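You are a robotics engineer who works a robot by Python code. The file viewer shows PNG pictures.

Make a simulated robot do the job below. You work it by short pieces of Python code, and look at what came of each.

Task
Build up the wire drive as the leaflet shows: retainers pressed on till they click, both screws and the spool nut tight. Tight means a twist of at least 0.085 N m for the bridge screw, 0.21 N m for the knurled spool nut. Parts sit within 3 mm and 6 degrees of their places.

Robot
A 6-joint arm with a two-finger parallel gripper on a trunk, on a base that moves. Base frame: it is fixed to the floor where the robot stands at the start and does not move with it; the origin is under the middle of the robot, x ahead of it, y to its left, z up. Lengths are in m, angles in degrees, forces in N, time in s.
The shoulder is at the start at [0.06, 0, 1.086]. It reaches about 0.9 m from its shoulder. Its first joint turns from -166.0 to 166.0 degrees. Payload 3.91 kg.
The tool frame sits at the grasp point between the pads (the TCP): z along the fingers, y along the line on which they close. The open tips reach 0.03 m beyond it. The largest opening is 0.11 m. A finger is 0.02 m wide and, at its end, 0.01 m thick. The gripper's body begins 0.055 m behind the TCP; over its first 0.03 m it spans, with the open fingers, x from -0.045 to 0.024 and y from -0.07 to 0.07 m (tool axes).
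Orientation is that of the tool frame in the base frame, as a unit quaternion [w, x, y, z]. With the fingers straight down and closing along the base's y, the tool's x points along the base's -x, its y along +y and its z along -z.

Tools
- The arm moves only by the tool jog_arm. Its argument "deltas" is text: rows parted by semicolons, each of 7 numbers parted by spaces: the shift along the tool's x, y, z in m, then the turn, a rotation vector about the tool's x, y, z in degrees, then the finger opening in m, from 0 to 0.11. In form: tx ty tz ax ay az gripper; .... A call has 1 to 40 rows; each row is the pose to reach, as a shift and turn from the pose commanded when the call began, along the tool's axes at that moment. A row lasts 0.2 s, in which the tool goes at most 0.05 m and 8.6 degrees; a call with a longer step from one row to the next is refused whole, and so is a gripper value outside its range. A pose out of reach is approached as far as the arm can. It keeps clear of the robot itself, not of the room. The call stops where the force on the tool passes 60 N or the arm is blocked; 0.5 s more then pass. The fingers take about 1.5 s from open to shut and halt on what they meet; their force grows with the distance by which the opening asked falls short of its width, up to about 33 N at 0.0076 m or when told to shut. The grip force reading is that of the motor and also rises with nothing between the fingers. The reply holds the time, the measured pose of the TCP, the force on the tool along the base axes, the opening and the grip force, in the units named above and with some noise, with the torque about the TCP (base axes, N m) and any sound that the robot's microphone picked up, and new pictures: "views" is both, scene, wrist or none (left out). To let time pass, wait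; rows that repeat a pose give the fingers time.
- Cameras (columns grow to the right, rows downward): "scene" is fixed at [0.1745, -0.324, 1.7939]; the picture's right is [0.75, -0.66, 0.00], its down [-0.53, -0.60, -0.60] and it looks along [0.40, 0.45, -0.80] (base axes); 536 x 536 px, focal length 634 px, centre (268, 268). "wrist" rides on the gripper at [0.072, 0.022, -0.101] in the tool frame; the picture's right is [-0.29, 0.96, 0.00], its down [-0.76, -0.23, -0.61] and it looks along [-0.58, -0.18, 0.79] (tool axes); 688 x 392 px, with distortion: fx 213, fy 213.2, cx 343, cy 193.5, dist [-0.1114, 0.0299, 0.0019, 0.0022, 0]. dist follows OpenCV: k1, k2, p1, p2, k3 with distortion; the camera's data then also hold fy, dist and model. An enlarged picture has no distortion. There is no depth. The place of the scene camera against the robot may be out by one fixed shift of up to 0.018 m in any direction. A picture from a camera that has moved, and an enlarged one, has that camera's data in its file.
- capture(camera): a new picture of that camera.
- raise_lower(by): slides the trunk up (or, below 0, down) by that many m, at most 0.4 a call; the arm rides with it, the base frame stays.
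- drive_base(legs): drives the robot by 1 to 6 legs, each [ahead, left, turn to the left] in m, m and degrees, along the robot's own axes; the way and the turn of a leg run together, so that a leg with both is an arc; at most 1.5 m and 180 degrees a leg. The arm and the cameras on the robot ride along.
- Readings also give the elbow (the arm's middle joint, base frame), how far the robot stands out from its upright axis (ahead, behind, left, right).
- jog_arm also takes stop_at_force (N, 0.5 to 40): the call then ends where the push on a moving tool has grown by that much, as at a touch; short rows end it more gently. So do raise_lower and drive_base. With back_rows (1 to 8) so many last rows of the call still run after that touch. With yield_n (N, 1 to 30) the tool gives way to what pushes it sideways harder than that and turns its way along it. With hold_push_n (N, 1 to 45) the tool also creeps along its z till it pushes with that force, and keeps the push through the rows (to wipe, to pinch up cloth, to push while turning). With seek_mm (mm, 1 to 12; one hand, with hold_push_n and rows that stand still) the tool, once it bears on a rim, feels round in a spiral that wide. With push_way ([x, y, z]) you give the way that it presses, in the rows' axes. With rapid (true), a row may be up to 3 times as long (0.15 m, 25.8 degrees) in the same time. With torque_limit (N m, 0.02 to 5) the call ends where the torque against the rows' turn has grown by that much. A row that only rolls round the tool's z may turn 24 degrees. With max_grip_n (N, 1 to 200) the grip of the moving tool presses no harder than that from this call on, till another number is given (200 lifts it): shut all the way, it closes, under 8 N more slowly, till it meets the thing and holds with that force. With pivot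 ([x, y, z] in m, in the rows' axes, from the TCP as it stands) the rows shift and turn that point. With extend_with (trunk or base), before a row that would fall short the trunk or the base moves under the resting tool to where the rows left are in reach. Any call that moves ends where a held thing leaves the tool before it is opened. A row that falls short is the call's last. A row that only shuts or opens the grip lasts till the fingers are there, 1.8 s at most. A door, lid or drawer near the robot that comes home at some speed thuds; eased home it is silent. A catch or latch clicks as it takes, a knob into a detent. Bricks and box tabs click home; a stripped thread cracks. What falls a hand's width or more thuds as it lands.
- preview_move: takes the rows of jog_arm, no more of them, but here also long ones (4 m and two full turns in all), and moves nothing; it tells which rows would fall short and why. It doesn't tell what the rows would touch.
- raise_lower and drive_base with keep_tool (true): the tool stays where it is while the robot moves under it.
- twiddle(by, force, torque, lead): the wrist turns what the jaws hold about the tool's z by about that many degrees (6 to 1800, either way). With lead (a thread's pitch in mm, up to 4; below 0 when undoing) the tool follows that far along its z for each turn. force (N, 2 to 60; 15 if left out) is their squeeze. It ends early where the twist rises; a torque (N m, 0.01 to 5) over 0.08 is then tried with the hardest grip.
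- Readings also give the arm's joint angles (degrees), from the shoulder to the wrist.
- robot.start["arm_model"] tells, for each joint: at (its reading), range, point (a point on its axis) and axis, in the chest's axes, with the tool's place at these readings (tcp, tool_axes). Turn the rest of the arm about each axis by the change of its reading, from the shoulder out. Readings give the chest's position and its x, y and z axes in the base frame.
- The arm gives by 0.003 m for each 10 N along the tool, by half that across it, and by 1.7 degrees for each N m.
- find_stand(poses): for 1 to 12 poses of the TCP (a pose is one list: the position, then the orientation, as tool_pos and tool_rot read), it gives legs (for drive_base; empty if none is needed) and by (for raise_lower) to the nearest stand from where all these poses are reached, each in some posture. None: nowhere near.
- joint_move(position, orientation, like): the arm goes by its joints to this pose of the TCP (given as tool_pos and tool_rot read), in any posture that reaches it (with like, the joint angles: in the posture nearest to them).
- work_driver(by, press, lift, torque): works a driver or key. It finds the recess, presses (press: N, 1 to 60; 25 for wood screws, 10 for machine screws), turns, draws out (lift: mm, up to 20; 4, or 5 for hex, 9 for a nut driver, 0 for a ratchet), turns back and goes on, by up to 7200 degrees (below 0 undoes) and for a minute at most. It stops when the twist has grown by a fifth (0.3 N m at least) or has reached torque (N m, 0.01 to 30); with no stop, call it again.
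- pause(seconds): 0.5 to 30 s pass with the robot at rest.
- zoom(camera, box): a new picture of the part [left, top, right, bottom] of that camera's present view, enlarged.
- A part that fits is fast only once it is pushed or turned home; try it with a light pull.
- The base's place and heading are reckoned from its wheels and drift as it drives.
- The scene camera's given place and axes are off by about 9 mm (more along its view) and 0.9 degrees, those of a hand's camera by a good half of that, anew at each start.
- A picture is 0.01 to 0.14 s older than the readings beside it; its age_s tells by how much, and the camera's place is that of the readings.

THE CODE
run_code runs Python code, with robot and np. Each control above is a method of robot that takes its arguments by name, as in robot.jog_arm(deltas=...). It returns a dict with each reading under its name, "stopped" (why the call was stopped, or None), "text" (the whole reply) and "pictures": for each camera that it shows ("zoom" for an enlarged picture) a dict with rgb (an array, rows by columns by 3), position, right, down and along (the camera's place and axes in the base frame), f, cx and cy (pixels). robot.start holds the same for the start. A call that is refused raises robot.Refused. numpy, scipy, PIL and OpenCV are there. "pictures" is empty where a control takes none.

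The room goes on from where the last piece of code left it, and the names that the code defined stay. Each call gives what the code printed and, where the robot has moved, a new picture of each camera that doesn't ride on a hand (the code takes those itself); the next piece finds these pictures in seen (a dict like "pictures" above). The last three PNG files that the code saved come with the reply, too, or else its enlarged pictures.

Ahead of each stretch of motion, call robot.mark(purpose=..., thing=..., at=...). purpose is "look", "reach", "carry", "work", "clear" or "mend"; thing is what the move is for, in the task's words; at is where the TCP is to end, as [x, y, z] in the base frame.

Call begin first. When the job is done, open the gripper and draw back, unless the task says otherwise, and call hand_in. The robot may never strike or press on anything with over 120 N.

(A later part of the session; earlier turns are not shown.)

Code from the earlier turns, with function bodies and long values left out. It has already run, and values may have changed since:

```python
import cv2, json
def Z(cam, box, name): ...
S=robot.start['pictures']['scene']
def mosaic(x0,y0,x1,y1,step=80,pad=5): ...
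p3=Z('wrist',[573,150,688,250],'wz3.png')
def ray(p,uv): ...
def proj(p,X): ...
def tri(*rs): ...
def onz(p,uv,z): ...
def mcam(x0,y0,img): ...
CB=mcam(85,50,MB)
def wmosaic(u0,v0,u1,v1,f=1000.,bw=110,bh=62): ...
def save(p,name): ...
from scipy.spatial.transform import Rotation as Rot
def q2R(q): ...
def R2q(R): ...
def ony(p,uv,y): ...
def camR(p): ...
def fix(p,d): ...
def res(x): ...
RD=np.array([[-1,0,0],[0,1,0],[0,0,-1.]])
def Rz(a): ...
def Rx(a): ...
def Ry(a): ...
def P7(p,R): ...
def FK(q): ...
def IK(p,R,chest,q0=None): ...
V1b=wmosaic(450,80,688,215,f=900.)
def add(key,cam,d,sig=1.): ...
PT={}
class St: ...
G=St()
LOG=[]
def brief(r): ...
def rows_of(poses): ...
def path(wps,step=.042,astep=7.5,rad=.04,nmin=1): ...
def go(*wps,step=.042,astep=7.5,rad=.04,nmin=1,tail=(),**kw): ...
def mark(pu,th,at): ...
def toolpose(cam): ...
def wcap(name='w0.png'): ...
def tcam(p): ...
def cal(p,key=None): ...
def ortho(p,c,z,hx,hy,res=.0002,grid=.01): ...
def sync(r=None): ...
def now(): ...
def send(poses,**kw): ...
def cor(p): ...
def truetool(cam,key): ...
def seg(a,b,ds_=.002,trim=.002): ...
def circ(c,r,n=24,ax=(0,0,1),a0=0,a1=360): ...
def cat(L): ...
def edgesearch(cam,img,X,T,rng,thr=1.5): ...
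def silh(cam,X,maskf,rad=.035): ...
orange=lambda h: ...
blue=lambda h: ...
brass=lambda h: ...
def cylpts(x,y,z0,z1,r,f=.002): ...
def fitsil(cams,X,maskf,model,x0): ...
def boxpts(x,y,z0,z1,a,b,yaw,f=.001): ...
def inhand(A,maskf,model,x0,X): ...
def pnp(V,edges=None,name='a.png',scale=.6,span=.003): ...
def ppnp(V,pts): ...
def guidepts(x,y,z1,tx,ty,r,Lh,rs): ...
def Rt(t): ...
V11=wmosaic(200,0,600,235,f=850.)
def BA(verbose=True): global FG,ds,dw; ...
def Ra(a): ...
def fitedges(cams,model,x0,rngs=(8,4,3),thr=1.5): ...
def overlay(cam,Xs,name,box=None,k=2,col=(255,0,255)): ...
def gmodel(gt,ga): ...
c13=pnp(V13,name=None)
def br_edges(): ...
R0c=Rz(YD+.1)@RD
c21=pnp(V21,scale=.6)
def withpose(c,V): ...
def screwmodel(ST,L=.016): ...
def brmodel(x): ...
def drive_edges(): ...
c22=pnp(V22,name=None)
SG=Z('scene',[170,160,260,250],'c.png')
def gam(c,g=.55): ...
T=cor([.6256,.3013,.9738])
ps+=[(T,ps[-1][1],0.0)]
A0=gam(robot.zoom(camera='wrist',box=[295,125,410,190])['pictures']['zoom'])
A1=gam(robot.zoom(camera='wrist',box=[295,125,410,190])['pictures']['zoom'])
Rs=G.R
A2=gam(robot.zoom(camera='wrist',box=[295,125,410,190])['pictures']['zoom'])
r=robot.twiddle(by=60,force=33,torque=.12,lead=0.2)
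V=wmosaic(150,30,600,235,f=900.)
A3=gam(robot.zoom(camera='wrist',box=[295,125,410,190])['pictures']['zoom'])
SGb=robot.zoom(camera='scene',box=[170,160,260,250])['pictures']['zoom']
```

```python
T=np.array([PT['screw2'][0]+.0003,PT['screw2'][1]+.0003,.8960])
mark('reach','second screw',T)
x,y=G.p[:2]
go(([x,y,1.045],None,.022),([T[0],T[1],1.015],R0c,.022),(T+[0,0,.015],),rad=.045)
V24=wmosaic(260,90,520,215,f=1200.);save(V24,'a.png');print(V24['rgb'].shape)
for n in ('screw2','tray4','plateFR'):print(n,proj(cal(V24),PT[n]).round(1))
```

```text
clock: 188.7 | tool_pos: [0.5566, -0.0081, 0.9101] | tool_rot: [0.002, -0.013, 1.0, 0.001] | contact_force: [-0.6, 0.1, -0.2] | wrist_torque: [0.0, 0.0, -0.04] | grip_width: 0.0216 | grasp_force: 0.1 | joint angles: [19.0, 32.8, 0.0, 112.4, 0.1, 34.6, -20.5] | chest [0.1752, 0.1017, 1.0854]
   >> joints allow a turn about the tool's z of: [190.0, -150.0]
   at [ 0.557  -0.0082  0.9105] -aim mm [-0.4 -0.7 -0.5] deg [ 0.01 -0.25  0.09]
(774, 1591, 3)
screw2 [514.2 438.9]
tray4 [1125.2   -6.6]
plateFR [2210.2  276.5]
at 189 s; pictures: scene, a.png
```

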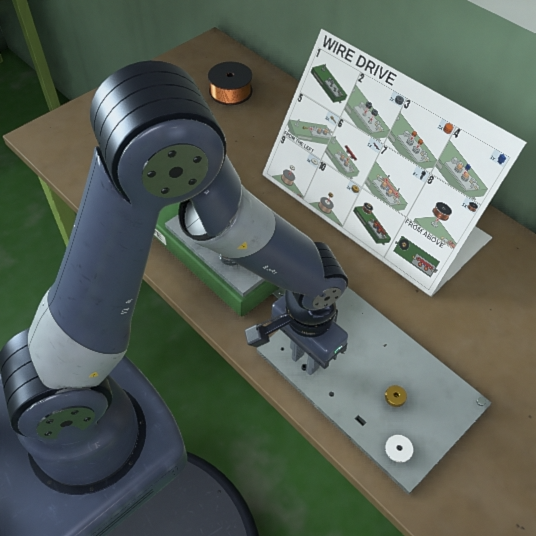

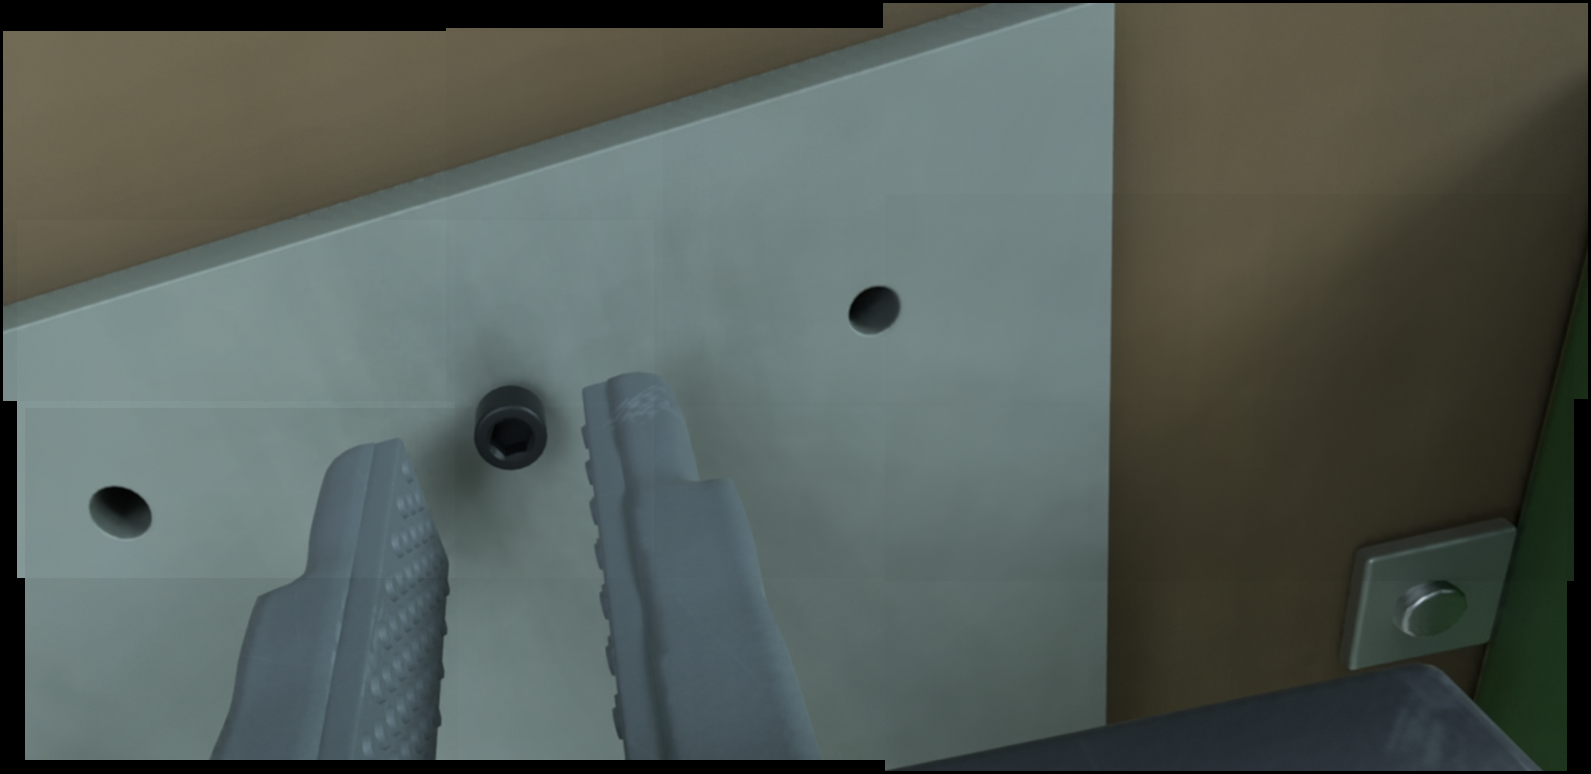

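```python
zt=PT['tray4'][2]
def tray_edges(): return cat([seg('tray4','traycorner',.003),seg('tray4','tray3'),seg('traycorner','tray2'),seg('tray2','tray3',.003),circ([*PT['screw1'][:2],zt],.0033),circ([*PT['inlet'][:2],zt],.0043)])
c24=pnp(V24,tray_edges(),name=None)
s2=onz(c24,(510.5,437.5),PT['screw2'][2]);print(s2,PT['screw2'])
Rn=Ry(.2)@G.R
go((cor([s2[0],s2[1],.8958]),Rn),step=.015,tail=[0.0],max_grip_n=200)
assert .007<G.last['grip_width']<.011
V25=wmosaic(260,90,520,215,f=1200.);c25=pnp(V25,tray_edges(),name=None);ST2=G.mR.T@(s2-G.mp);print(ST2)
T=np.array([.6283+.0003,.1858-.0003,.996])
mark('carry','second screw',[.6283,.1858,.98])
x,y=G.p[:2]
go(([x,y,1.025],),([T[0],T[1],1.045],),(T,),rad=.045)
V26=wmosaic(150,30,600,235,f=900.);c26=pnp(V26,scale=.6)
A=robot.zoom(camera='wrist',box=[295,125,410,190])['pictures']['zoom']
x=np.array([.6283,.1861,0,0,.9445])
overlay(gam(withpose(c26,A)),screwmodel(ST2,.0142),'b.png',box=(210,110,400,320),k=4)
```

```text
pnp inliers 137 / 151 rms 0.43 tcp [ 0.5568 -0.0076  0.9118] -aim [-0.61 -0.18  0.78] rot-aim [ 0.01 -0.24  0.05] -reading [-0.2  0.5  1.3]
[ 0.5572 -0.0078  0.8716] [ 0.5571 -0.0078  0.8716]
clock: 190.2 | tool_pos: [0.5586, -0.0076, 0.8938] | tool_rot: [-0.002, -0.012, 1.0, 0.004] | contact_force: [0.5, 0.0, 1.7] | wrist_torque: [-0.01, -0.02, -0.03] | grip_width: 0.009 | grasp_force: 33.4 | joint angles: [19.0, 35.6, 0.0, 112.2, 0.5, 32.4, -20.8] | chest [0.1752, 0.1016, 1.0854]
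   >> joints allow a turn about the tool's z of: [190.0, -150.0]
   at [ 0.5572 -0.0079  0.8965] -aim mm [-0.7 -0.2  1.4] deg [ 0.4   0.04 -0.05]
pnp inliers 128 / 138 rms 0.41 tcp [ 0.5567 -0.0076  0.8957] -aim [-1.09  0.03  0.65] rot-aim [ 0.39  0.05 -0.05] -reading [-0.4  0.3 -0.8]
[-0.0006 -0.0004  0.024 ]
clock: 193.0 | tool_pos: [0.6287, 0.1859, 0.9964] | tool_rot: [-0.001, -0.013, 1.0, 0.001] | contact_force: [0.3, 0.2, 0.3] | wrist_torque: [-0.01, 0.0, 0.01] | grip_width: 0.009 | grasp_force: 33.4 | joint angles: [-11.8, 28.3, 0.0, 97.4, 0.2, 54.4, 10.3] | chest [0.1753, 0.1021, 1.0854]
   >> joints allow a turn about the tool's z of: [160.0, -180.0]
   at [0.6294 0.1851 0.9961] -aim mm [ 0.8 -0.4  0.1] deg [ 0.17 -0.09  0.05]
pnp inliers 263 / 322 rms 0.52 tcp [0.6282 0.1856 0.9964] -aim [-0.39  0.1   0.39] rot-aim [ 0.17 -0.09  0.08] -reading [-1.2  0.5  0.3]
at 193 s; pictures: scene, a.png, b.png
```

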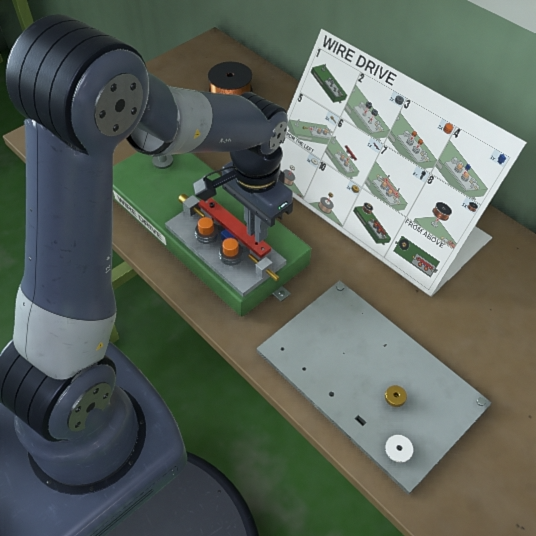

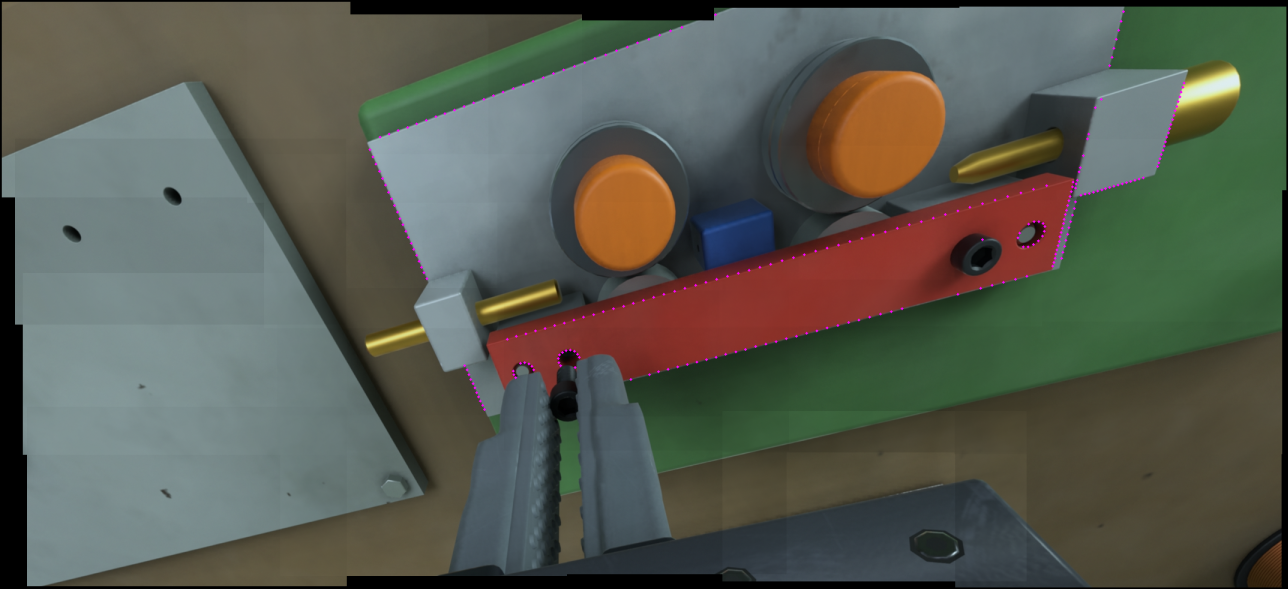

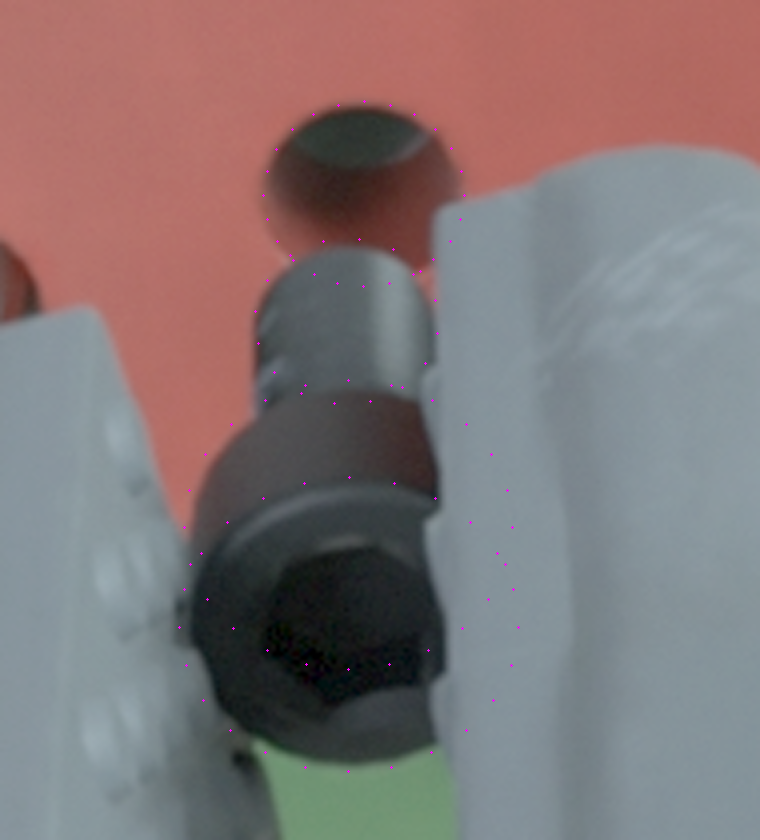

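```python
r=go((cor([.6277,.1862,.992]),),(cor([.6277,.1862,.9765]),),step=.003,rad=.001,stop_at_force=3.5)
V=wmosaic(150,30,600,235,f=900.);c=pnp(V,name=None)
if G.mp[2]<.981:
    mark('work','second screw',[.6283,.1859,.9755])
    r=robot.twiddle(by=1800,force=30,torque=.12,lead=1.0);brief(r);G.last=r;sync();print(G.p)
    V=wmosaic(150,30,600,235,f=900.);c=pnp(V,scale=.6)
A=Z('wrist',[295,125,410,190],'b.png')
SG=Z('scene',[205,195,295,285],'c.png')
```

```text
clock: 195.2 | tool_pos: [0.6287, 0.1856, 0.9779] | tool_rot: [-0.001, -0.013, 1.0, 0.001] | contact_force: [-0.2, 1.4, -1.6] | wrist_torque: [-0.03, -0.04, 0.04] | grip_width: 0.009 | grasp_force: 33.1 | joint angles: [-11.9, 30.1, 0.0, 98.4, 0.2, 51.5, 10.3] | chest [0.1754, 0.1022, 1.0853]
   >> joints allow a turn about the tool's z of: [160.0, -180.0]
   >> stopped in row 9: the force on the tool changed by as much as was asked; the commanded pose now lies on the row's line, as far along as the tool got
   STOPPED: stopped in row 9: the force on the tool changed by as much as was asked; the commanded pose now lies on the row's line, as far along as the tool got
   at [0.6287 0.1847 0.9781] -aim mm [ 0.6 -1.4  2. ] deg [ 0.13 -0.15  0.06]
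pnp inliers 234 / 292 rms 0.49 tcp [0.6279 0.1858 0.9793] -aim [-0.87  1.03  1.22] rot-aim [ 0.   -0.    0.04] -reading [-0.9  1.   1.2]
clock: 259.8 | tool_pos: [0.628, 0.1859, 0.9746] | tool_rot: [-0.006, 0.937, 0.35, 0.006] | contact_force: [-0.5, 0.0, 0.5] | wrist_torque: [0.0, 0.02, 0.01] | grip_width: 0.0158 | grasp_force: 0.0 | joint angles: [-11.6, 30.2, 0.0, 99.0, 0.9, 50.1, 150.1] | chest [0.1753, 0.1021, 1.0854]
   >> mean force: [-0.23, 0.28, -0.51]
   >> fingers rolled: 1760.0
   >> strokes: 12
[0.6272 0.1846 0.9768]
pnp inliers 151 / 194 rms 0.5 tcp [0.6297 0.1857 0.9763] -aim [ 2.55  1.16 -0.54] rot-aim [ 0.   -0.02  0.01] -reading [ 2.5  1.2 -0.5]
at 260 s; pictures: scene, a.png, b.png, c.png
```

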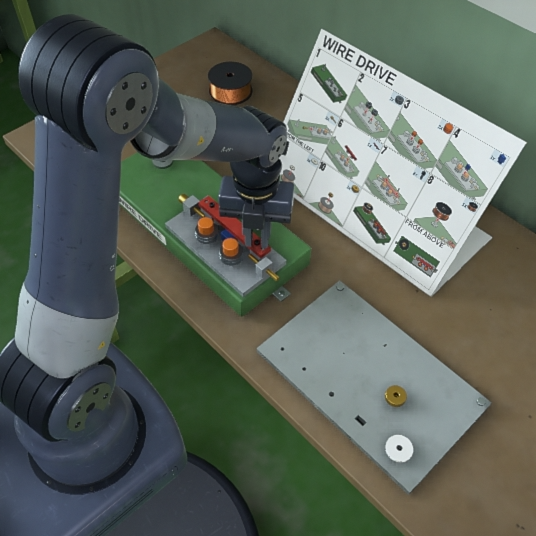

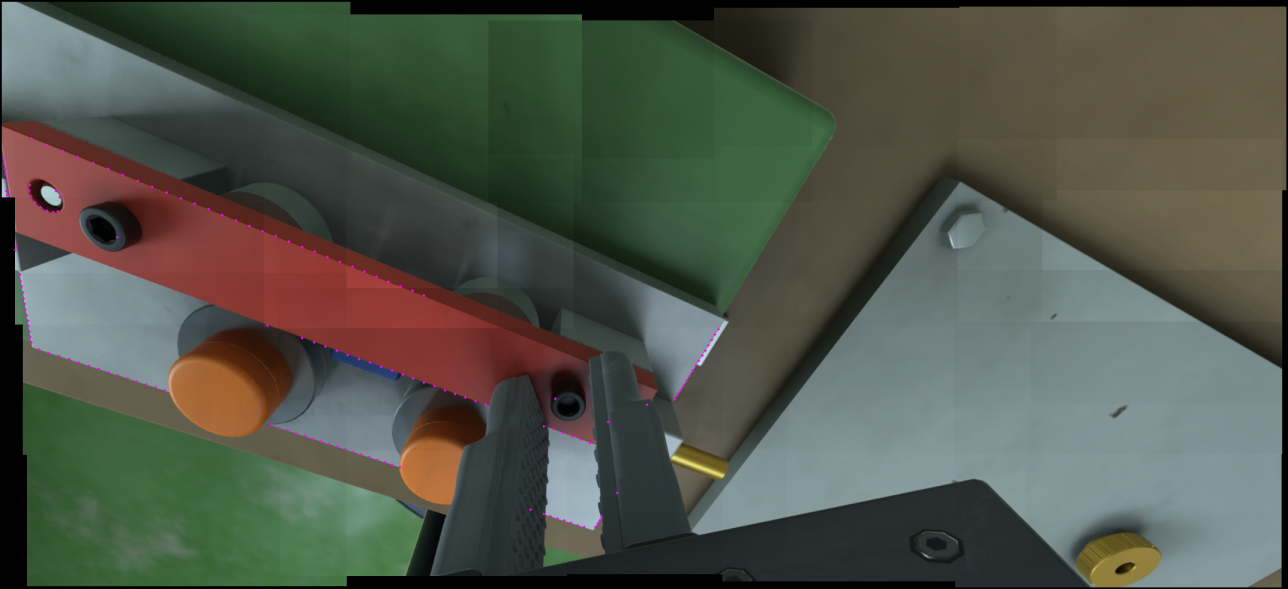

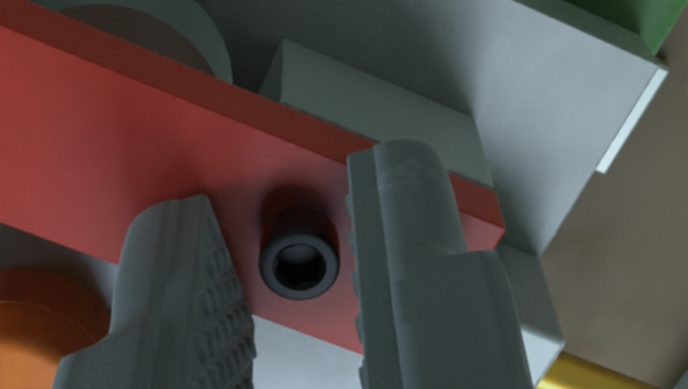

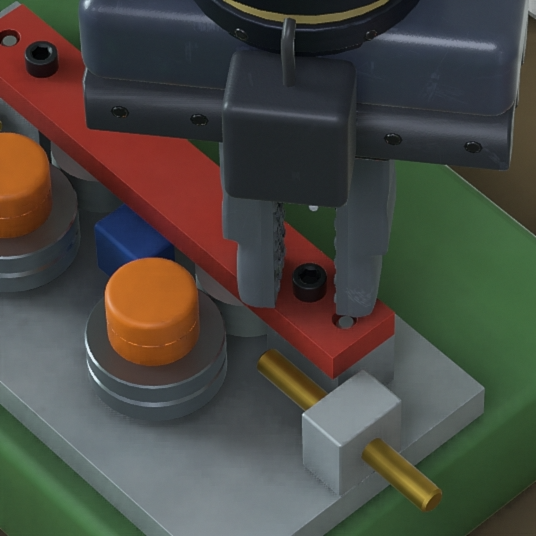

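```python
cA=withpose(c,A);print(tri(ray(cA,(299.5,266)),ray(cal(SG),(310,277))));SG0=SG
r=robot.twiddle(by=540,force=33,torque=.12,lead=0.6);brief(r);G.last=r;sync();print(G.p)
V=wmosaic(150,30,600,235,f=900.);c=pnp(V,scale=.6)
A=Z('wrist',[295,125,410,190],'b.png')
SG=Z('scene',[205,195,295,285],'c.png')
```

```text
(array([0.6285, 0.1853, 0.9504]), [0.0, 0.0])
clock: 272.9 | tool_pos: [0.6273, 0.1853, 0.9744] | tool_rot: [0.003, -0.096, 0.995, 0.005] | contact_force: [0.6, -0.3, 0.4] | wrist_torque: [-0.05, -0.03, 0.04] | grip_width: 0.0163 | grasp_force: 0.1 | joint angles: [-11.6, 30.2, 0.0, 99.0, 0.7, 50.3, 0.0] | chest [0.1753, 0.1021, 1.0854]
   >> mean force: [0.04, 0.03, -0.02]
   >> fingers rolled: 87.0
   >> strokes: 3
   >> stopped: the twist at the wrist rose to the torque asked for
[0.6284 0.1847 0.9759]
pnp inliers 252 / 296 rms 0.55 tcp [0.6275 0.1858 0.9752] -aim [-0.97  1.05 -0.76] rot-aim [-0.   -0.01  0.  ] -reading [-1.   1.1 -0.8]
at 273 s; pictures: scene, a.png, b.png, c.png
```

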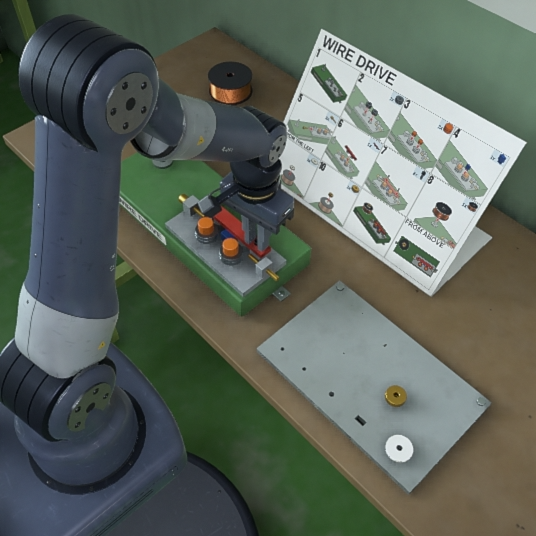

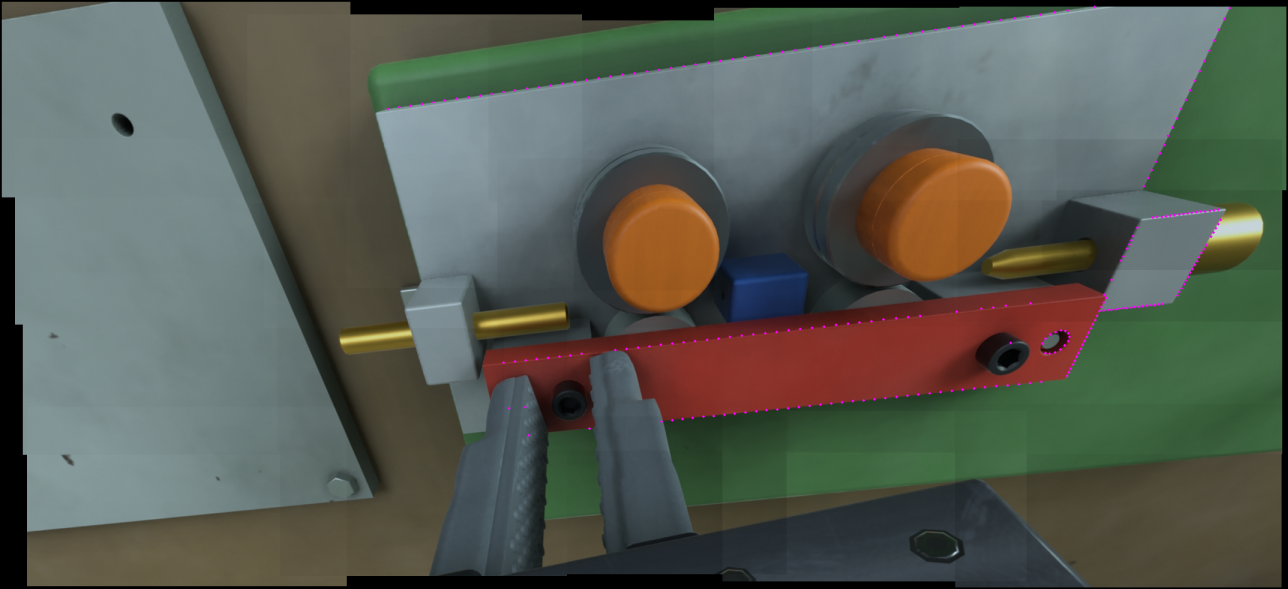

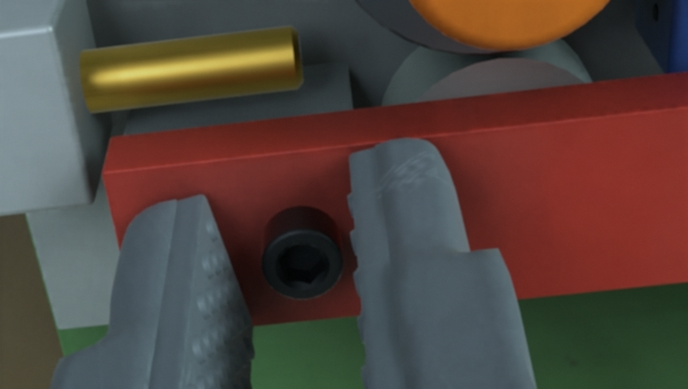

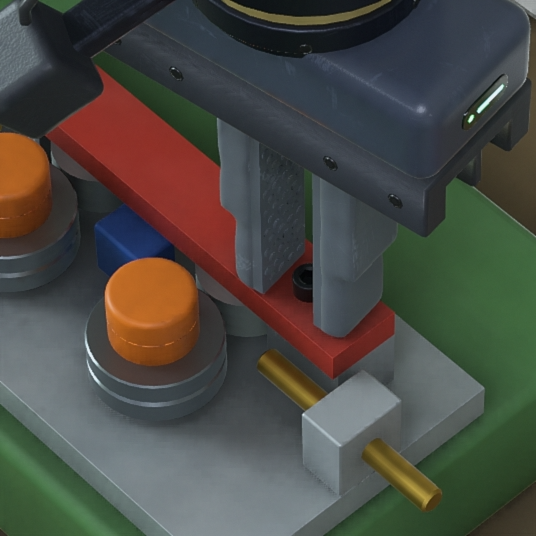

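```python
Rs=G.R
r=send([(G.p,Rs,0.0)]+[(G.p,Rs@Rz(2*i),0.0) for i in range(1,11)],torque_limit=.15,max_grip_n=200)
print('turned',Rot.from_matrix(Rs.T@G.mR).as_rotvec(degrees=True))
A2=gam(robot.zoom(camera='wrist',box=[295,125,410,190])['pictures']['zoom'])
save(np.hstack([cv2.resize(a['rgb'][195:315,240:350],None,fx=4,fy=4,interpolation=cv2.INTER_CUBIC) for a in(gam(A),A2)]),'b.png')
# spool and spindle geometry
mp,mR=G.mp.copy(),G.mR.copy()
cs=[cal(CB),cal(V1b,'v1'),cal(p3,'v0')]
SP=fitedges(cs,lambda x:circ(x[:3],x[3],120),[*PT['spool'],.045],rngs=(10,5,3))
fitedges(cs,lambda x:circ(SP[:3],x[0],40),[.008],rngs=(5,3),thr=1.)
st,e=tri(ray(c13,np.array((1045,492))/.8),ray(cal(CB),(441,523)),ray(cal(V1b,'v1'),(1067,213)));print('stud',st,e)
COL=fitedges([c13,c21,c22,cal(CB)],lambda x:circ(x[:3],x[3],80),[st[0],st[1],.9076,.02],rngs=(12,6,3))
overlay(c13,[circ(COL[:3],COL[3],60)[0],circ([COL[0],COL[1],st[2]],.003)[0],circ([COL[0],COL[1],.951],.0062)[0],circ(COL[:3],.0075)[0]],'a.png',box=(780,0,1450,700),k=1)
overlay(cal(CB),[circ(SP[:3],SP[3],60)[0],circ([*SP[:2],.851],SP[3],60)[0]],'c.png',box=(700,40,1050,360),k=2)
```

```text
clock: 277.0 | tool_pos: [0.6271, 0.1856, 0.9743] | tool_rot: [0.001, 0.075, 0.997, 0.007] | contact_force: [0.1, 1.4, 2.2] | wrist_torque: [0.03, -0.03, 0.07] | grip_width: 0.0088 | grasp_force: 33.1 | joint angles: [-11.5, 30.3, 0.0, 98.9, 1.1, 50.4, 19.3] | chest [0.1753, 0.1022, 1.0854]
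   >> joints allow a turn about the tool's z of: [150.0, -190.0]
   at [0.6282 0.1862 0.9751] -aim mm [-0.2  1.5 -0.8] deg [0.24 0.19 0.34]
turned [-0.2497  0.1937 19.6608]
  edgefit [0.9285 0.6152 0.8964 0.0496] inl 234 / 298
  edgefit [0.0076] inl 100 / 111
stud [0.6503 0.4884 0.9643] [0.1, 0.3, 0.3]
  edgefit [0.6508 0.4876 0.907  0.0198] inl 143 / 223
at 277 s; pictures: scene, b.png, a.png, c.png
```

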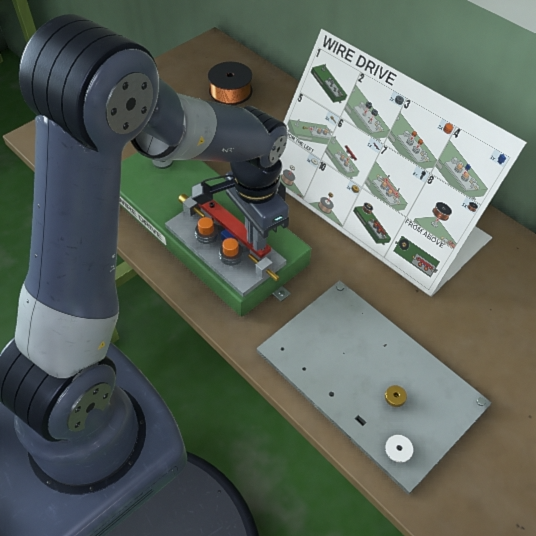

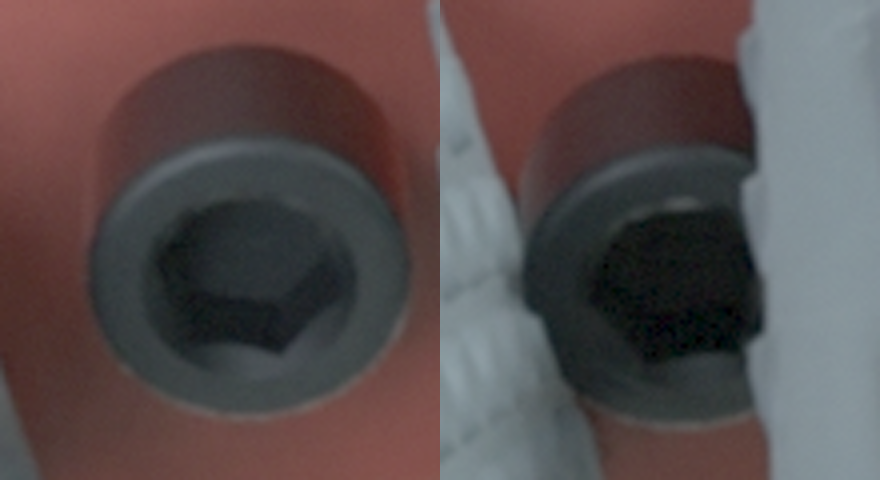

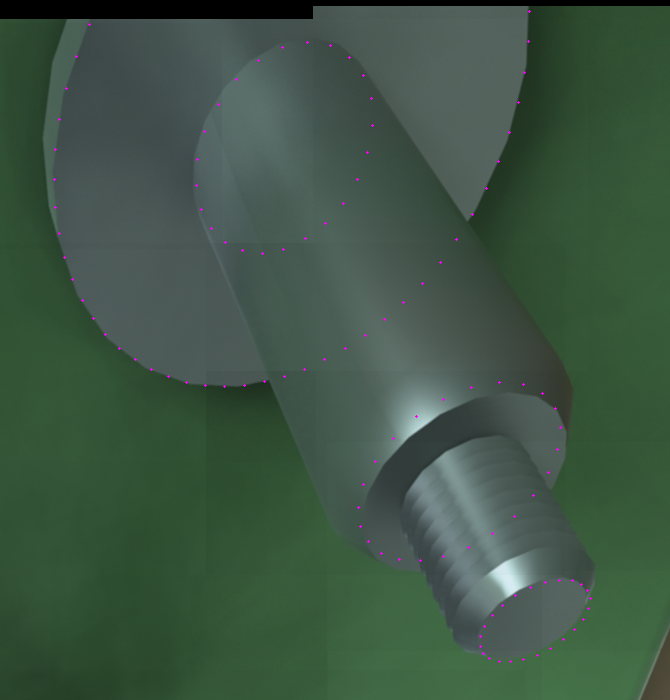

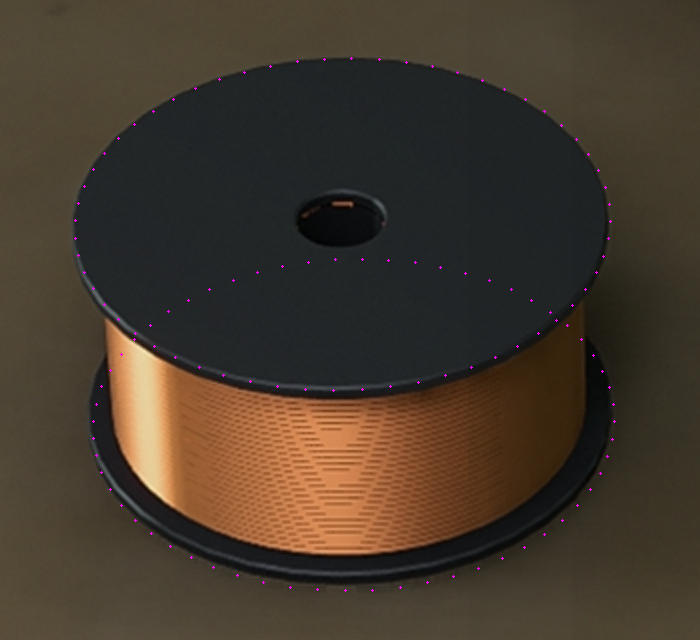

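```python
tz=np.array([l[-1]['wrist_torque'][2] for l in LOG if abs(np.array(l[-1]['contact_force'])).max()<2 and l[-1]['grip_width']>.012]);print(tz.mean(),tz.std(),len(tz))
r=go((G.p+[0,0,.007],),step=.003)
V=wmosaic(150,30,600,235,f=900.);c=pnp(V,name=None)
A3=gam(robot.zoom(camera='wrist',box=[295,125,410,190])['pictures']['zoom'])
save(np.hstack([cv2.resize(a['rgb'][195:315,240:350],None,fx=4,fy=4,interpolation=cv2.INTER_CUBIC) for a in(A2,A3)]),'b.png')
```

```text
0.0003846153846153852 0.02156934598893839 26
clock: 277.9 | tool_pos: [0.6271, 0.1856, 0.9744] | tool_rot: [0.0, 0.076, 0.997, 0.007] | contact_force: [0.7, 0.7, -19.2] | wrist_torque: [-0.01, -0.03, 0.0] | grip_width: 0.0088 | grasp_force: 32.8 | joint angles: [-11.5, 30.1, 0.0, 99.0, 1.0, 50.6, 19.5] | chest [0.1764, 0.1026, 1.0863]
   >> joints allow a turn about the tool's z of: [150.0, -190.0]
   at [0.6272 0.1846 0.9748] -aim mm [-1.2 -0.1 -8.2] deg [0.14 0.39 0.23]
pnp inliers 208 / 242 rms 0.5 tcp [0.6271 0.1858 0.9759] -aim [-1.37  1.05 -7.03] rot-aim [0.14 0.38 0.29] -reading [-0.2  1.2  1.1]
at 278 s; pictures: scene, b.png
```

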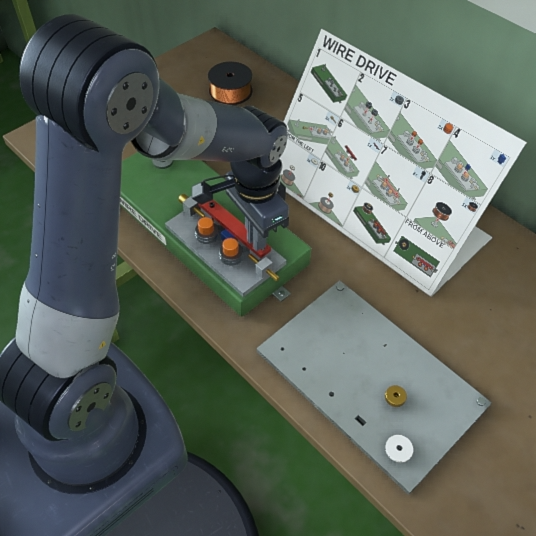

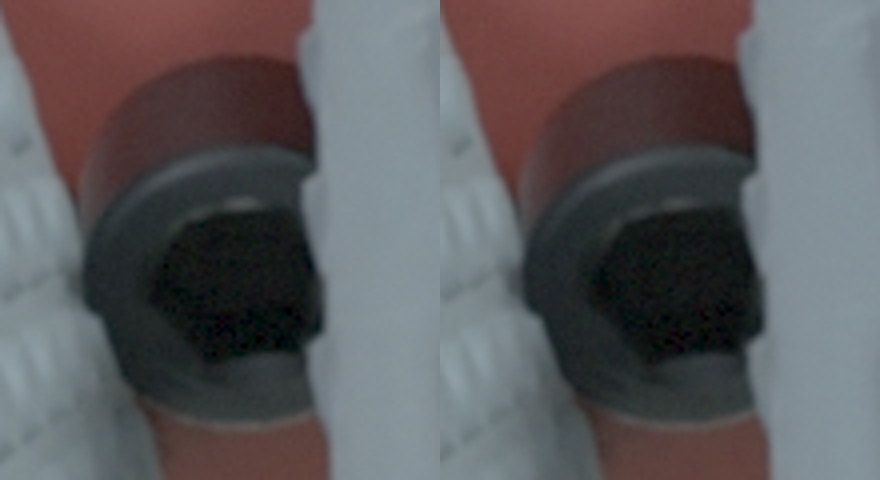

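```python
Sc=cal(S)
for uv in[(186,455),(178,420),(160,385),(130,355),(170,475)]:print(uv,[onz(Sc,uv,z)[:2].round(3) for z in(.80,.86,.92)])
print('edge',onz(Sc,(3,137),.851),onz(Sc,(410,530),.851),onz(Sc,(215,28),.851))
print('leaflet',onz(Sc,(263,175),.851),onz(Sc,(432,296),.851),[onz(Sc,(322,29),z) for z in (1.1,1.15,1.2)])
c11=cal(V11,'v11')
for uv in[(236,480),(215,380),(200,650),(130,290),(110,870)]:print(uv,[ony(c11,uv,y).round(3) for y in(.05,.103,.16)])
pz=Z('wrist',[150,0,550,225],'a.png')
Z('scene',[0,290,246,536],'b.png')
for b in[(.23,.41),(.25,.41)]:
    print(b)
    for p,R in[([.9285,.615,.882],Rz(20)@RD),([.9285,.615,1.02],Rz(20)@RD),([.651,.488,1.02],RD),([.651,.488,.938],RD),([.566,-.197,.90],Rz(-45)@RD),([.566,-.197,1.0],Rz(-45)@RD)]:print('  ',p,*IK(np.array(p),R,np.array([b[0],b[1],1.086])))
```

```text
(186, 455) [array([0.34, 0.03]), array([0.331, 0.008]), array([ 0.322, -0.013])]
(178, 420) [array([0.366, 0.085]), array([0.355, 0.06 ]), array([0.345, 0.035])]
(160, 385) [array([0.381, 0.154]), array([0.37 , 0.125]), array([0.358, 0.096])]
(130, 355) [array([0.377, 0.235]), array([0.365, 0.201]), array([0.354, 0.167])]
(170, 475) [array([0.302, 0.021]), array([0.296, 0.   ]), array([ 0.289, -0.021])]
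edge [0.4679 0.8242 0.851 ] [ 0.4977 -0.2808  0.851 ] [1.061  0.8352 0.851 ]
leaflet [0.8054 0.3684 0.851 ] [ 0.8279 -0.0513  0.851 ] [array([0.9711, 0.3897, 1.1   ]), array([0.9133, 0.337 , 1.15  ]), array([0.8555, 0.2843, 1.2   ])]
(236, 480) [array([0.447, 0.05 , 0.934]), array([0.413, 0.103, 0.904]), array([0.378, 0.16 , 0.872])]
(215, 380) [array([0.46 , 0.05 , 0.958]), array([0.431, 0.103, 0.934]), array([0.398, 0.16 , 0.909])]
(200, 650) [array([0.394, 0.05 , 0.885]), array([0.347, 0.103, 0.843]), array([0.297, 0.16 , 0.798])]
(130, 290) [array([0.457, 0.05 , 0.98 ]), array([0.427, 0.103, 0.962]), array([0.394, 0.16 , 0.942])]
(110, 870) [array([0.258, 0.05 , 0.783]), array([0.178, 0.103, 0.716]), array([0.092, 0.16 , 0.644])]
(0.23, 0.41)
   [0.9285, 0.615, 0.882] [-17.8  78.    0.   24.9  -0.   77.1  -2.2] 0.0
   [0.9285, 0.615, 1.02] [-17.8  70.6   0.   16.   -0.   93.4  -2.2] 0.0
   [0.651, 0.488, 1.02] [-12.2  21.6   0.  102.   -0.   56.4  12.2] 0.0
   [0.651, 0.488, 0.938] [-12.2  31.7   0.  106.1  -0.   42.3  12.2] 0.0
   [0.566, -0.197, 0.9] [ 65.5  75.5   0.   26.9  -0.   77.6 -20.5] 0.0
   [0.566, -0.197, 1.0] [ 65.5  69.7   0.   21.2  -0.   89.1 -20.5] 0.0
(0.25, 0.41)
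   [0.9285, 0.615, 0.882] [-18.4  73.6   0.   34.1  -0.   72.3  -1.6] 0.0
   [0.9285, 0.615, 1.02] [-18.4  64.9   0.   27.2  -0.   87.8  -1.6] 0.0
   [0.651, 0.488, 1.02] [-12.9  19.    0.  105.5  -0.   55.5  12.9] 0.0
   [0.651, 0.488, 0.938] [-12.9  29.6   0.  109.7  -0.   40.6  12.9] 0.0
   [0.566, -0.197, 0.9] [ 67.1  73.6   0.   30.9  -0.   75.5 -22.1] 0.0
   [0.566, -0.197, 1.0] [ 67.1  67.4   0.   25.7  -0.   86.8 -22.1] 0.0
at 278 s; pictures: a.png, b.png
```

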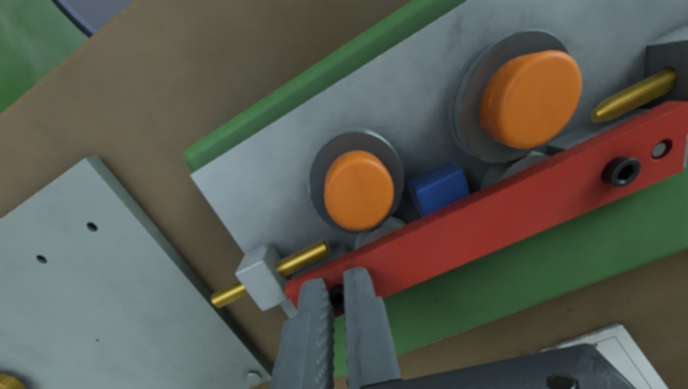

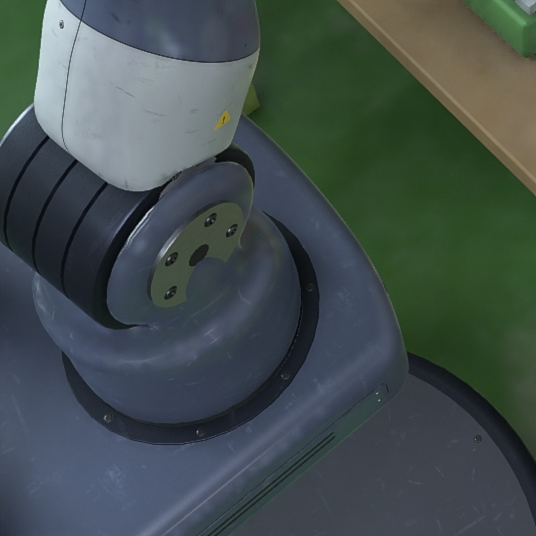

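```python
mark('clear','second screw',[.628,.186,1.04])
a=G.p+[0,0,-.006];x,y=a[:2];Rs=G.R
G0=(G.p.copy(),G.R.copy(),G.g);G.p=a;G.g=.02
ps=path([([x,y,1.0],Rs,.02),([x,y,1.045],Rz(-10)@RD,.07)]);G.p,G.R,G.g=G0
send([(a,Rs,0.0),(a,Rs,.02)]+ps)
SM2=mcam(165,180,mosaic(165,180,295,300));save(SM2,'c.png')
mark('reach','wire spool',[.9285,.615,.883])
r=robot.drive_base(legs=[[0.068,0.305,0]]);brief(r);G.last=r;print(r['robot x, y, heading']);sync();print(G.p)
w=wcap('a.png')
```

```text
clock: 279.7 | tool_pos: [0.6268, 0.1858, 1.0436] | tool_rot: [0.001, 0.086, 0.996, 0.002] | contact_force: [-0.1, 0.0, 0.0] | wrist_torque: [-0.03, -0.05, -0.01] | grip_width: 0.0697 | grasp_force: 0.2 | joint angles: [-11.7, 23.1, 0.0, 94.8, 0.3, 61.9, 21.3] | chest [0.1758, 0.1024, 1.0863]
   >> joints allow a turn about the tool's z of: [150.0, -190.0]
   at [0.6273 0.1844 1.0443] -aim mm [-1.1 -0.3 -0.7] deg [ 0.38 -0.13  0.19]
clock: 282.0 | tool_pos: [0.6985, 0.496, 1.0441] | tool_rot: [0.0, 0.09, 0.996, 0.001] | contact_force: [0.2, -0.4, -0.4] | wrist_torque: [-0.04, 0.0, 0.02] | grip_width: 0.0697 | grasp_force: 0.1 | joint angles: [-11.9, 23.3, 0.0, 94.5, 0.1, 62.1, 21.9] | chest [0.2467, 0.4132, 1.0871]
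[0.2479, 0.4135, -0.3]
[0.699  0.4956 1.0463]
   cam->tcp [0.699  0.4956 1.0463]
at 282 s; pictures: scene, c.png, a.png
```

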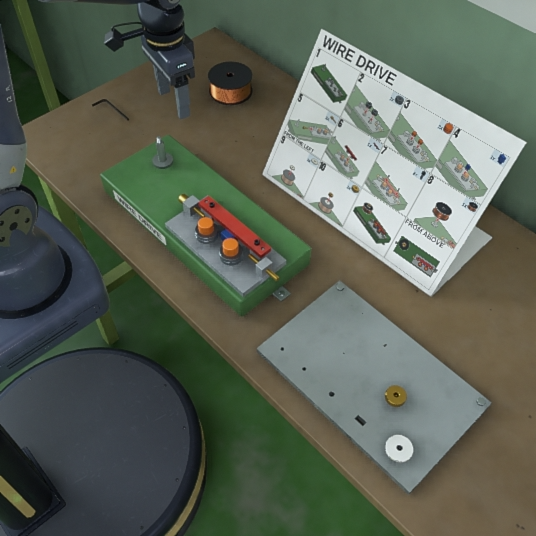

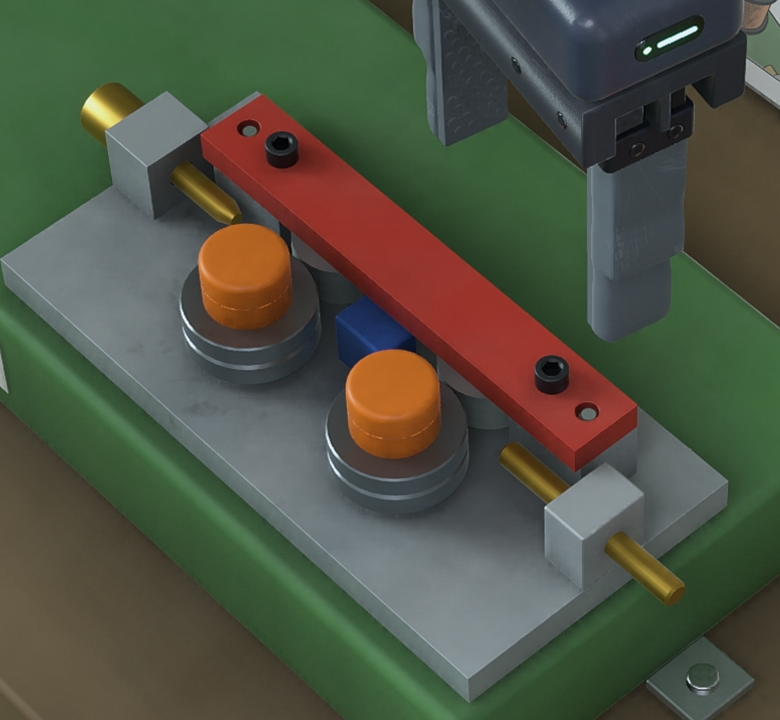

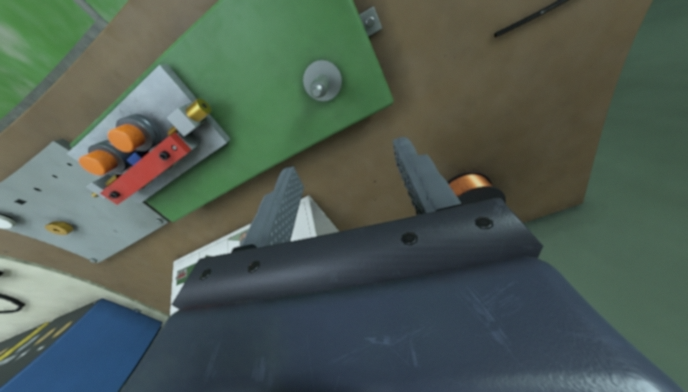

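```python
V30=wmosaic(60,0,410,215,f=900.);c30=pnp(V30,scale=.6,span=.005)
COL=fitedges([c30,c13,c21,c22,cal(CB)],lambda x:circ(x[:3],x[3],80),COL,rngs=(6,3,3))
COL30=fitedges([c30],lambda x:circ([x[0],x[1],COL[2]],x[2],80),[COL[0],COL[1],.02],rngs=(6,3,3))
Rsp=Rz(0)@RD
T=np.array([SP[0],SP[1],.945])
go((T+[0,0,.06],Rsp,.11),(T,),rad=.04)
V31=wmosaic(230,60,480,235,f=900.)
x=fitedges([cal(V31)],lambda x:circ(x[:3],SP[3],120),SP[:3],rngs=(25,10,4))
overlay(gam(cal(V31),.7),[circ(x[:3],SP[3],90)[0],circ(x[:3],.008,30)[0]],'b.png',k=1)
SG=Z('scene',[185,25,275,115],'c.png')
```

```text
pnp inliers 343 / 368 rms 0.49 tcp [0.6956 0.4913 1.0449] -aim [-3.33 -4.32 -1.31] rot-aim [ 0.01  0.01 -0.01] -reading [-3.3 -4.3 -1.3]
  edgefit [0.6509 0.4877 0.907  0.0198] inl 169 / 283
  edgefit [0.6509 0.4883 0.02  ] inl 74 / 80
clock: 284.6 | tool_pos: [0.928, 0.6142, 0.9434] | tool_rot: [-0.001, 0.0, 1.0, 0.0] | contact_force: [-0.1, 0.4, 0.2] | wrist_torque: [0.0, -0.01, -0.01] | grip_width: 0.1099 | grasp_force: 0.0 | joint angles: [-18.0, 68.9, 0.0, 32.6, 0.1, 78.4, 17.9] | chest [0.2464, 0.4136, 1.0861]
   >> joints allow a turn about the tool's z of: [150.0, -190.0]
   at [0.9274 0.6148 0.9436] -aim mm [-1.2 -0.4 -1.4] deg [0.02 0.09 0.07]
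  edgefit [0.932  0.6215 0.8962] inl 96 / 112
at 285 s; pictures: scene, a.png, b.png, c.png
```

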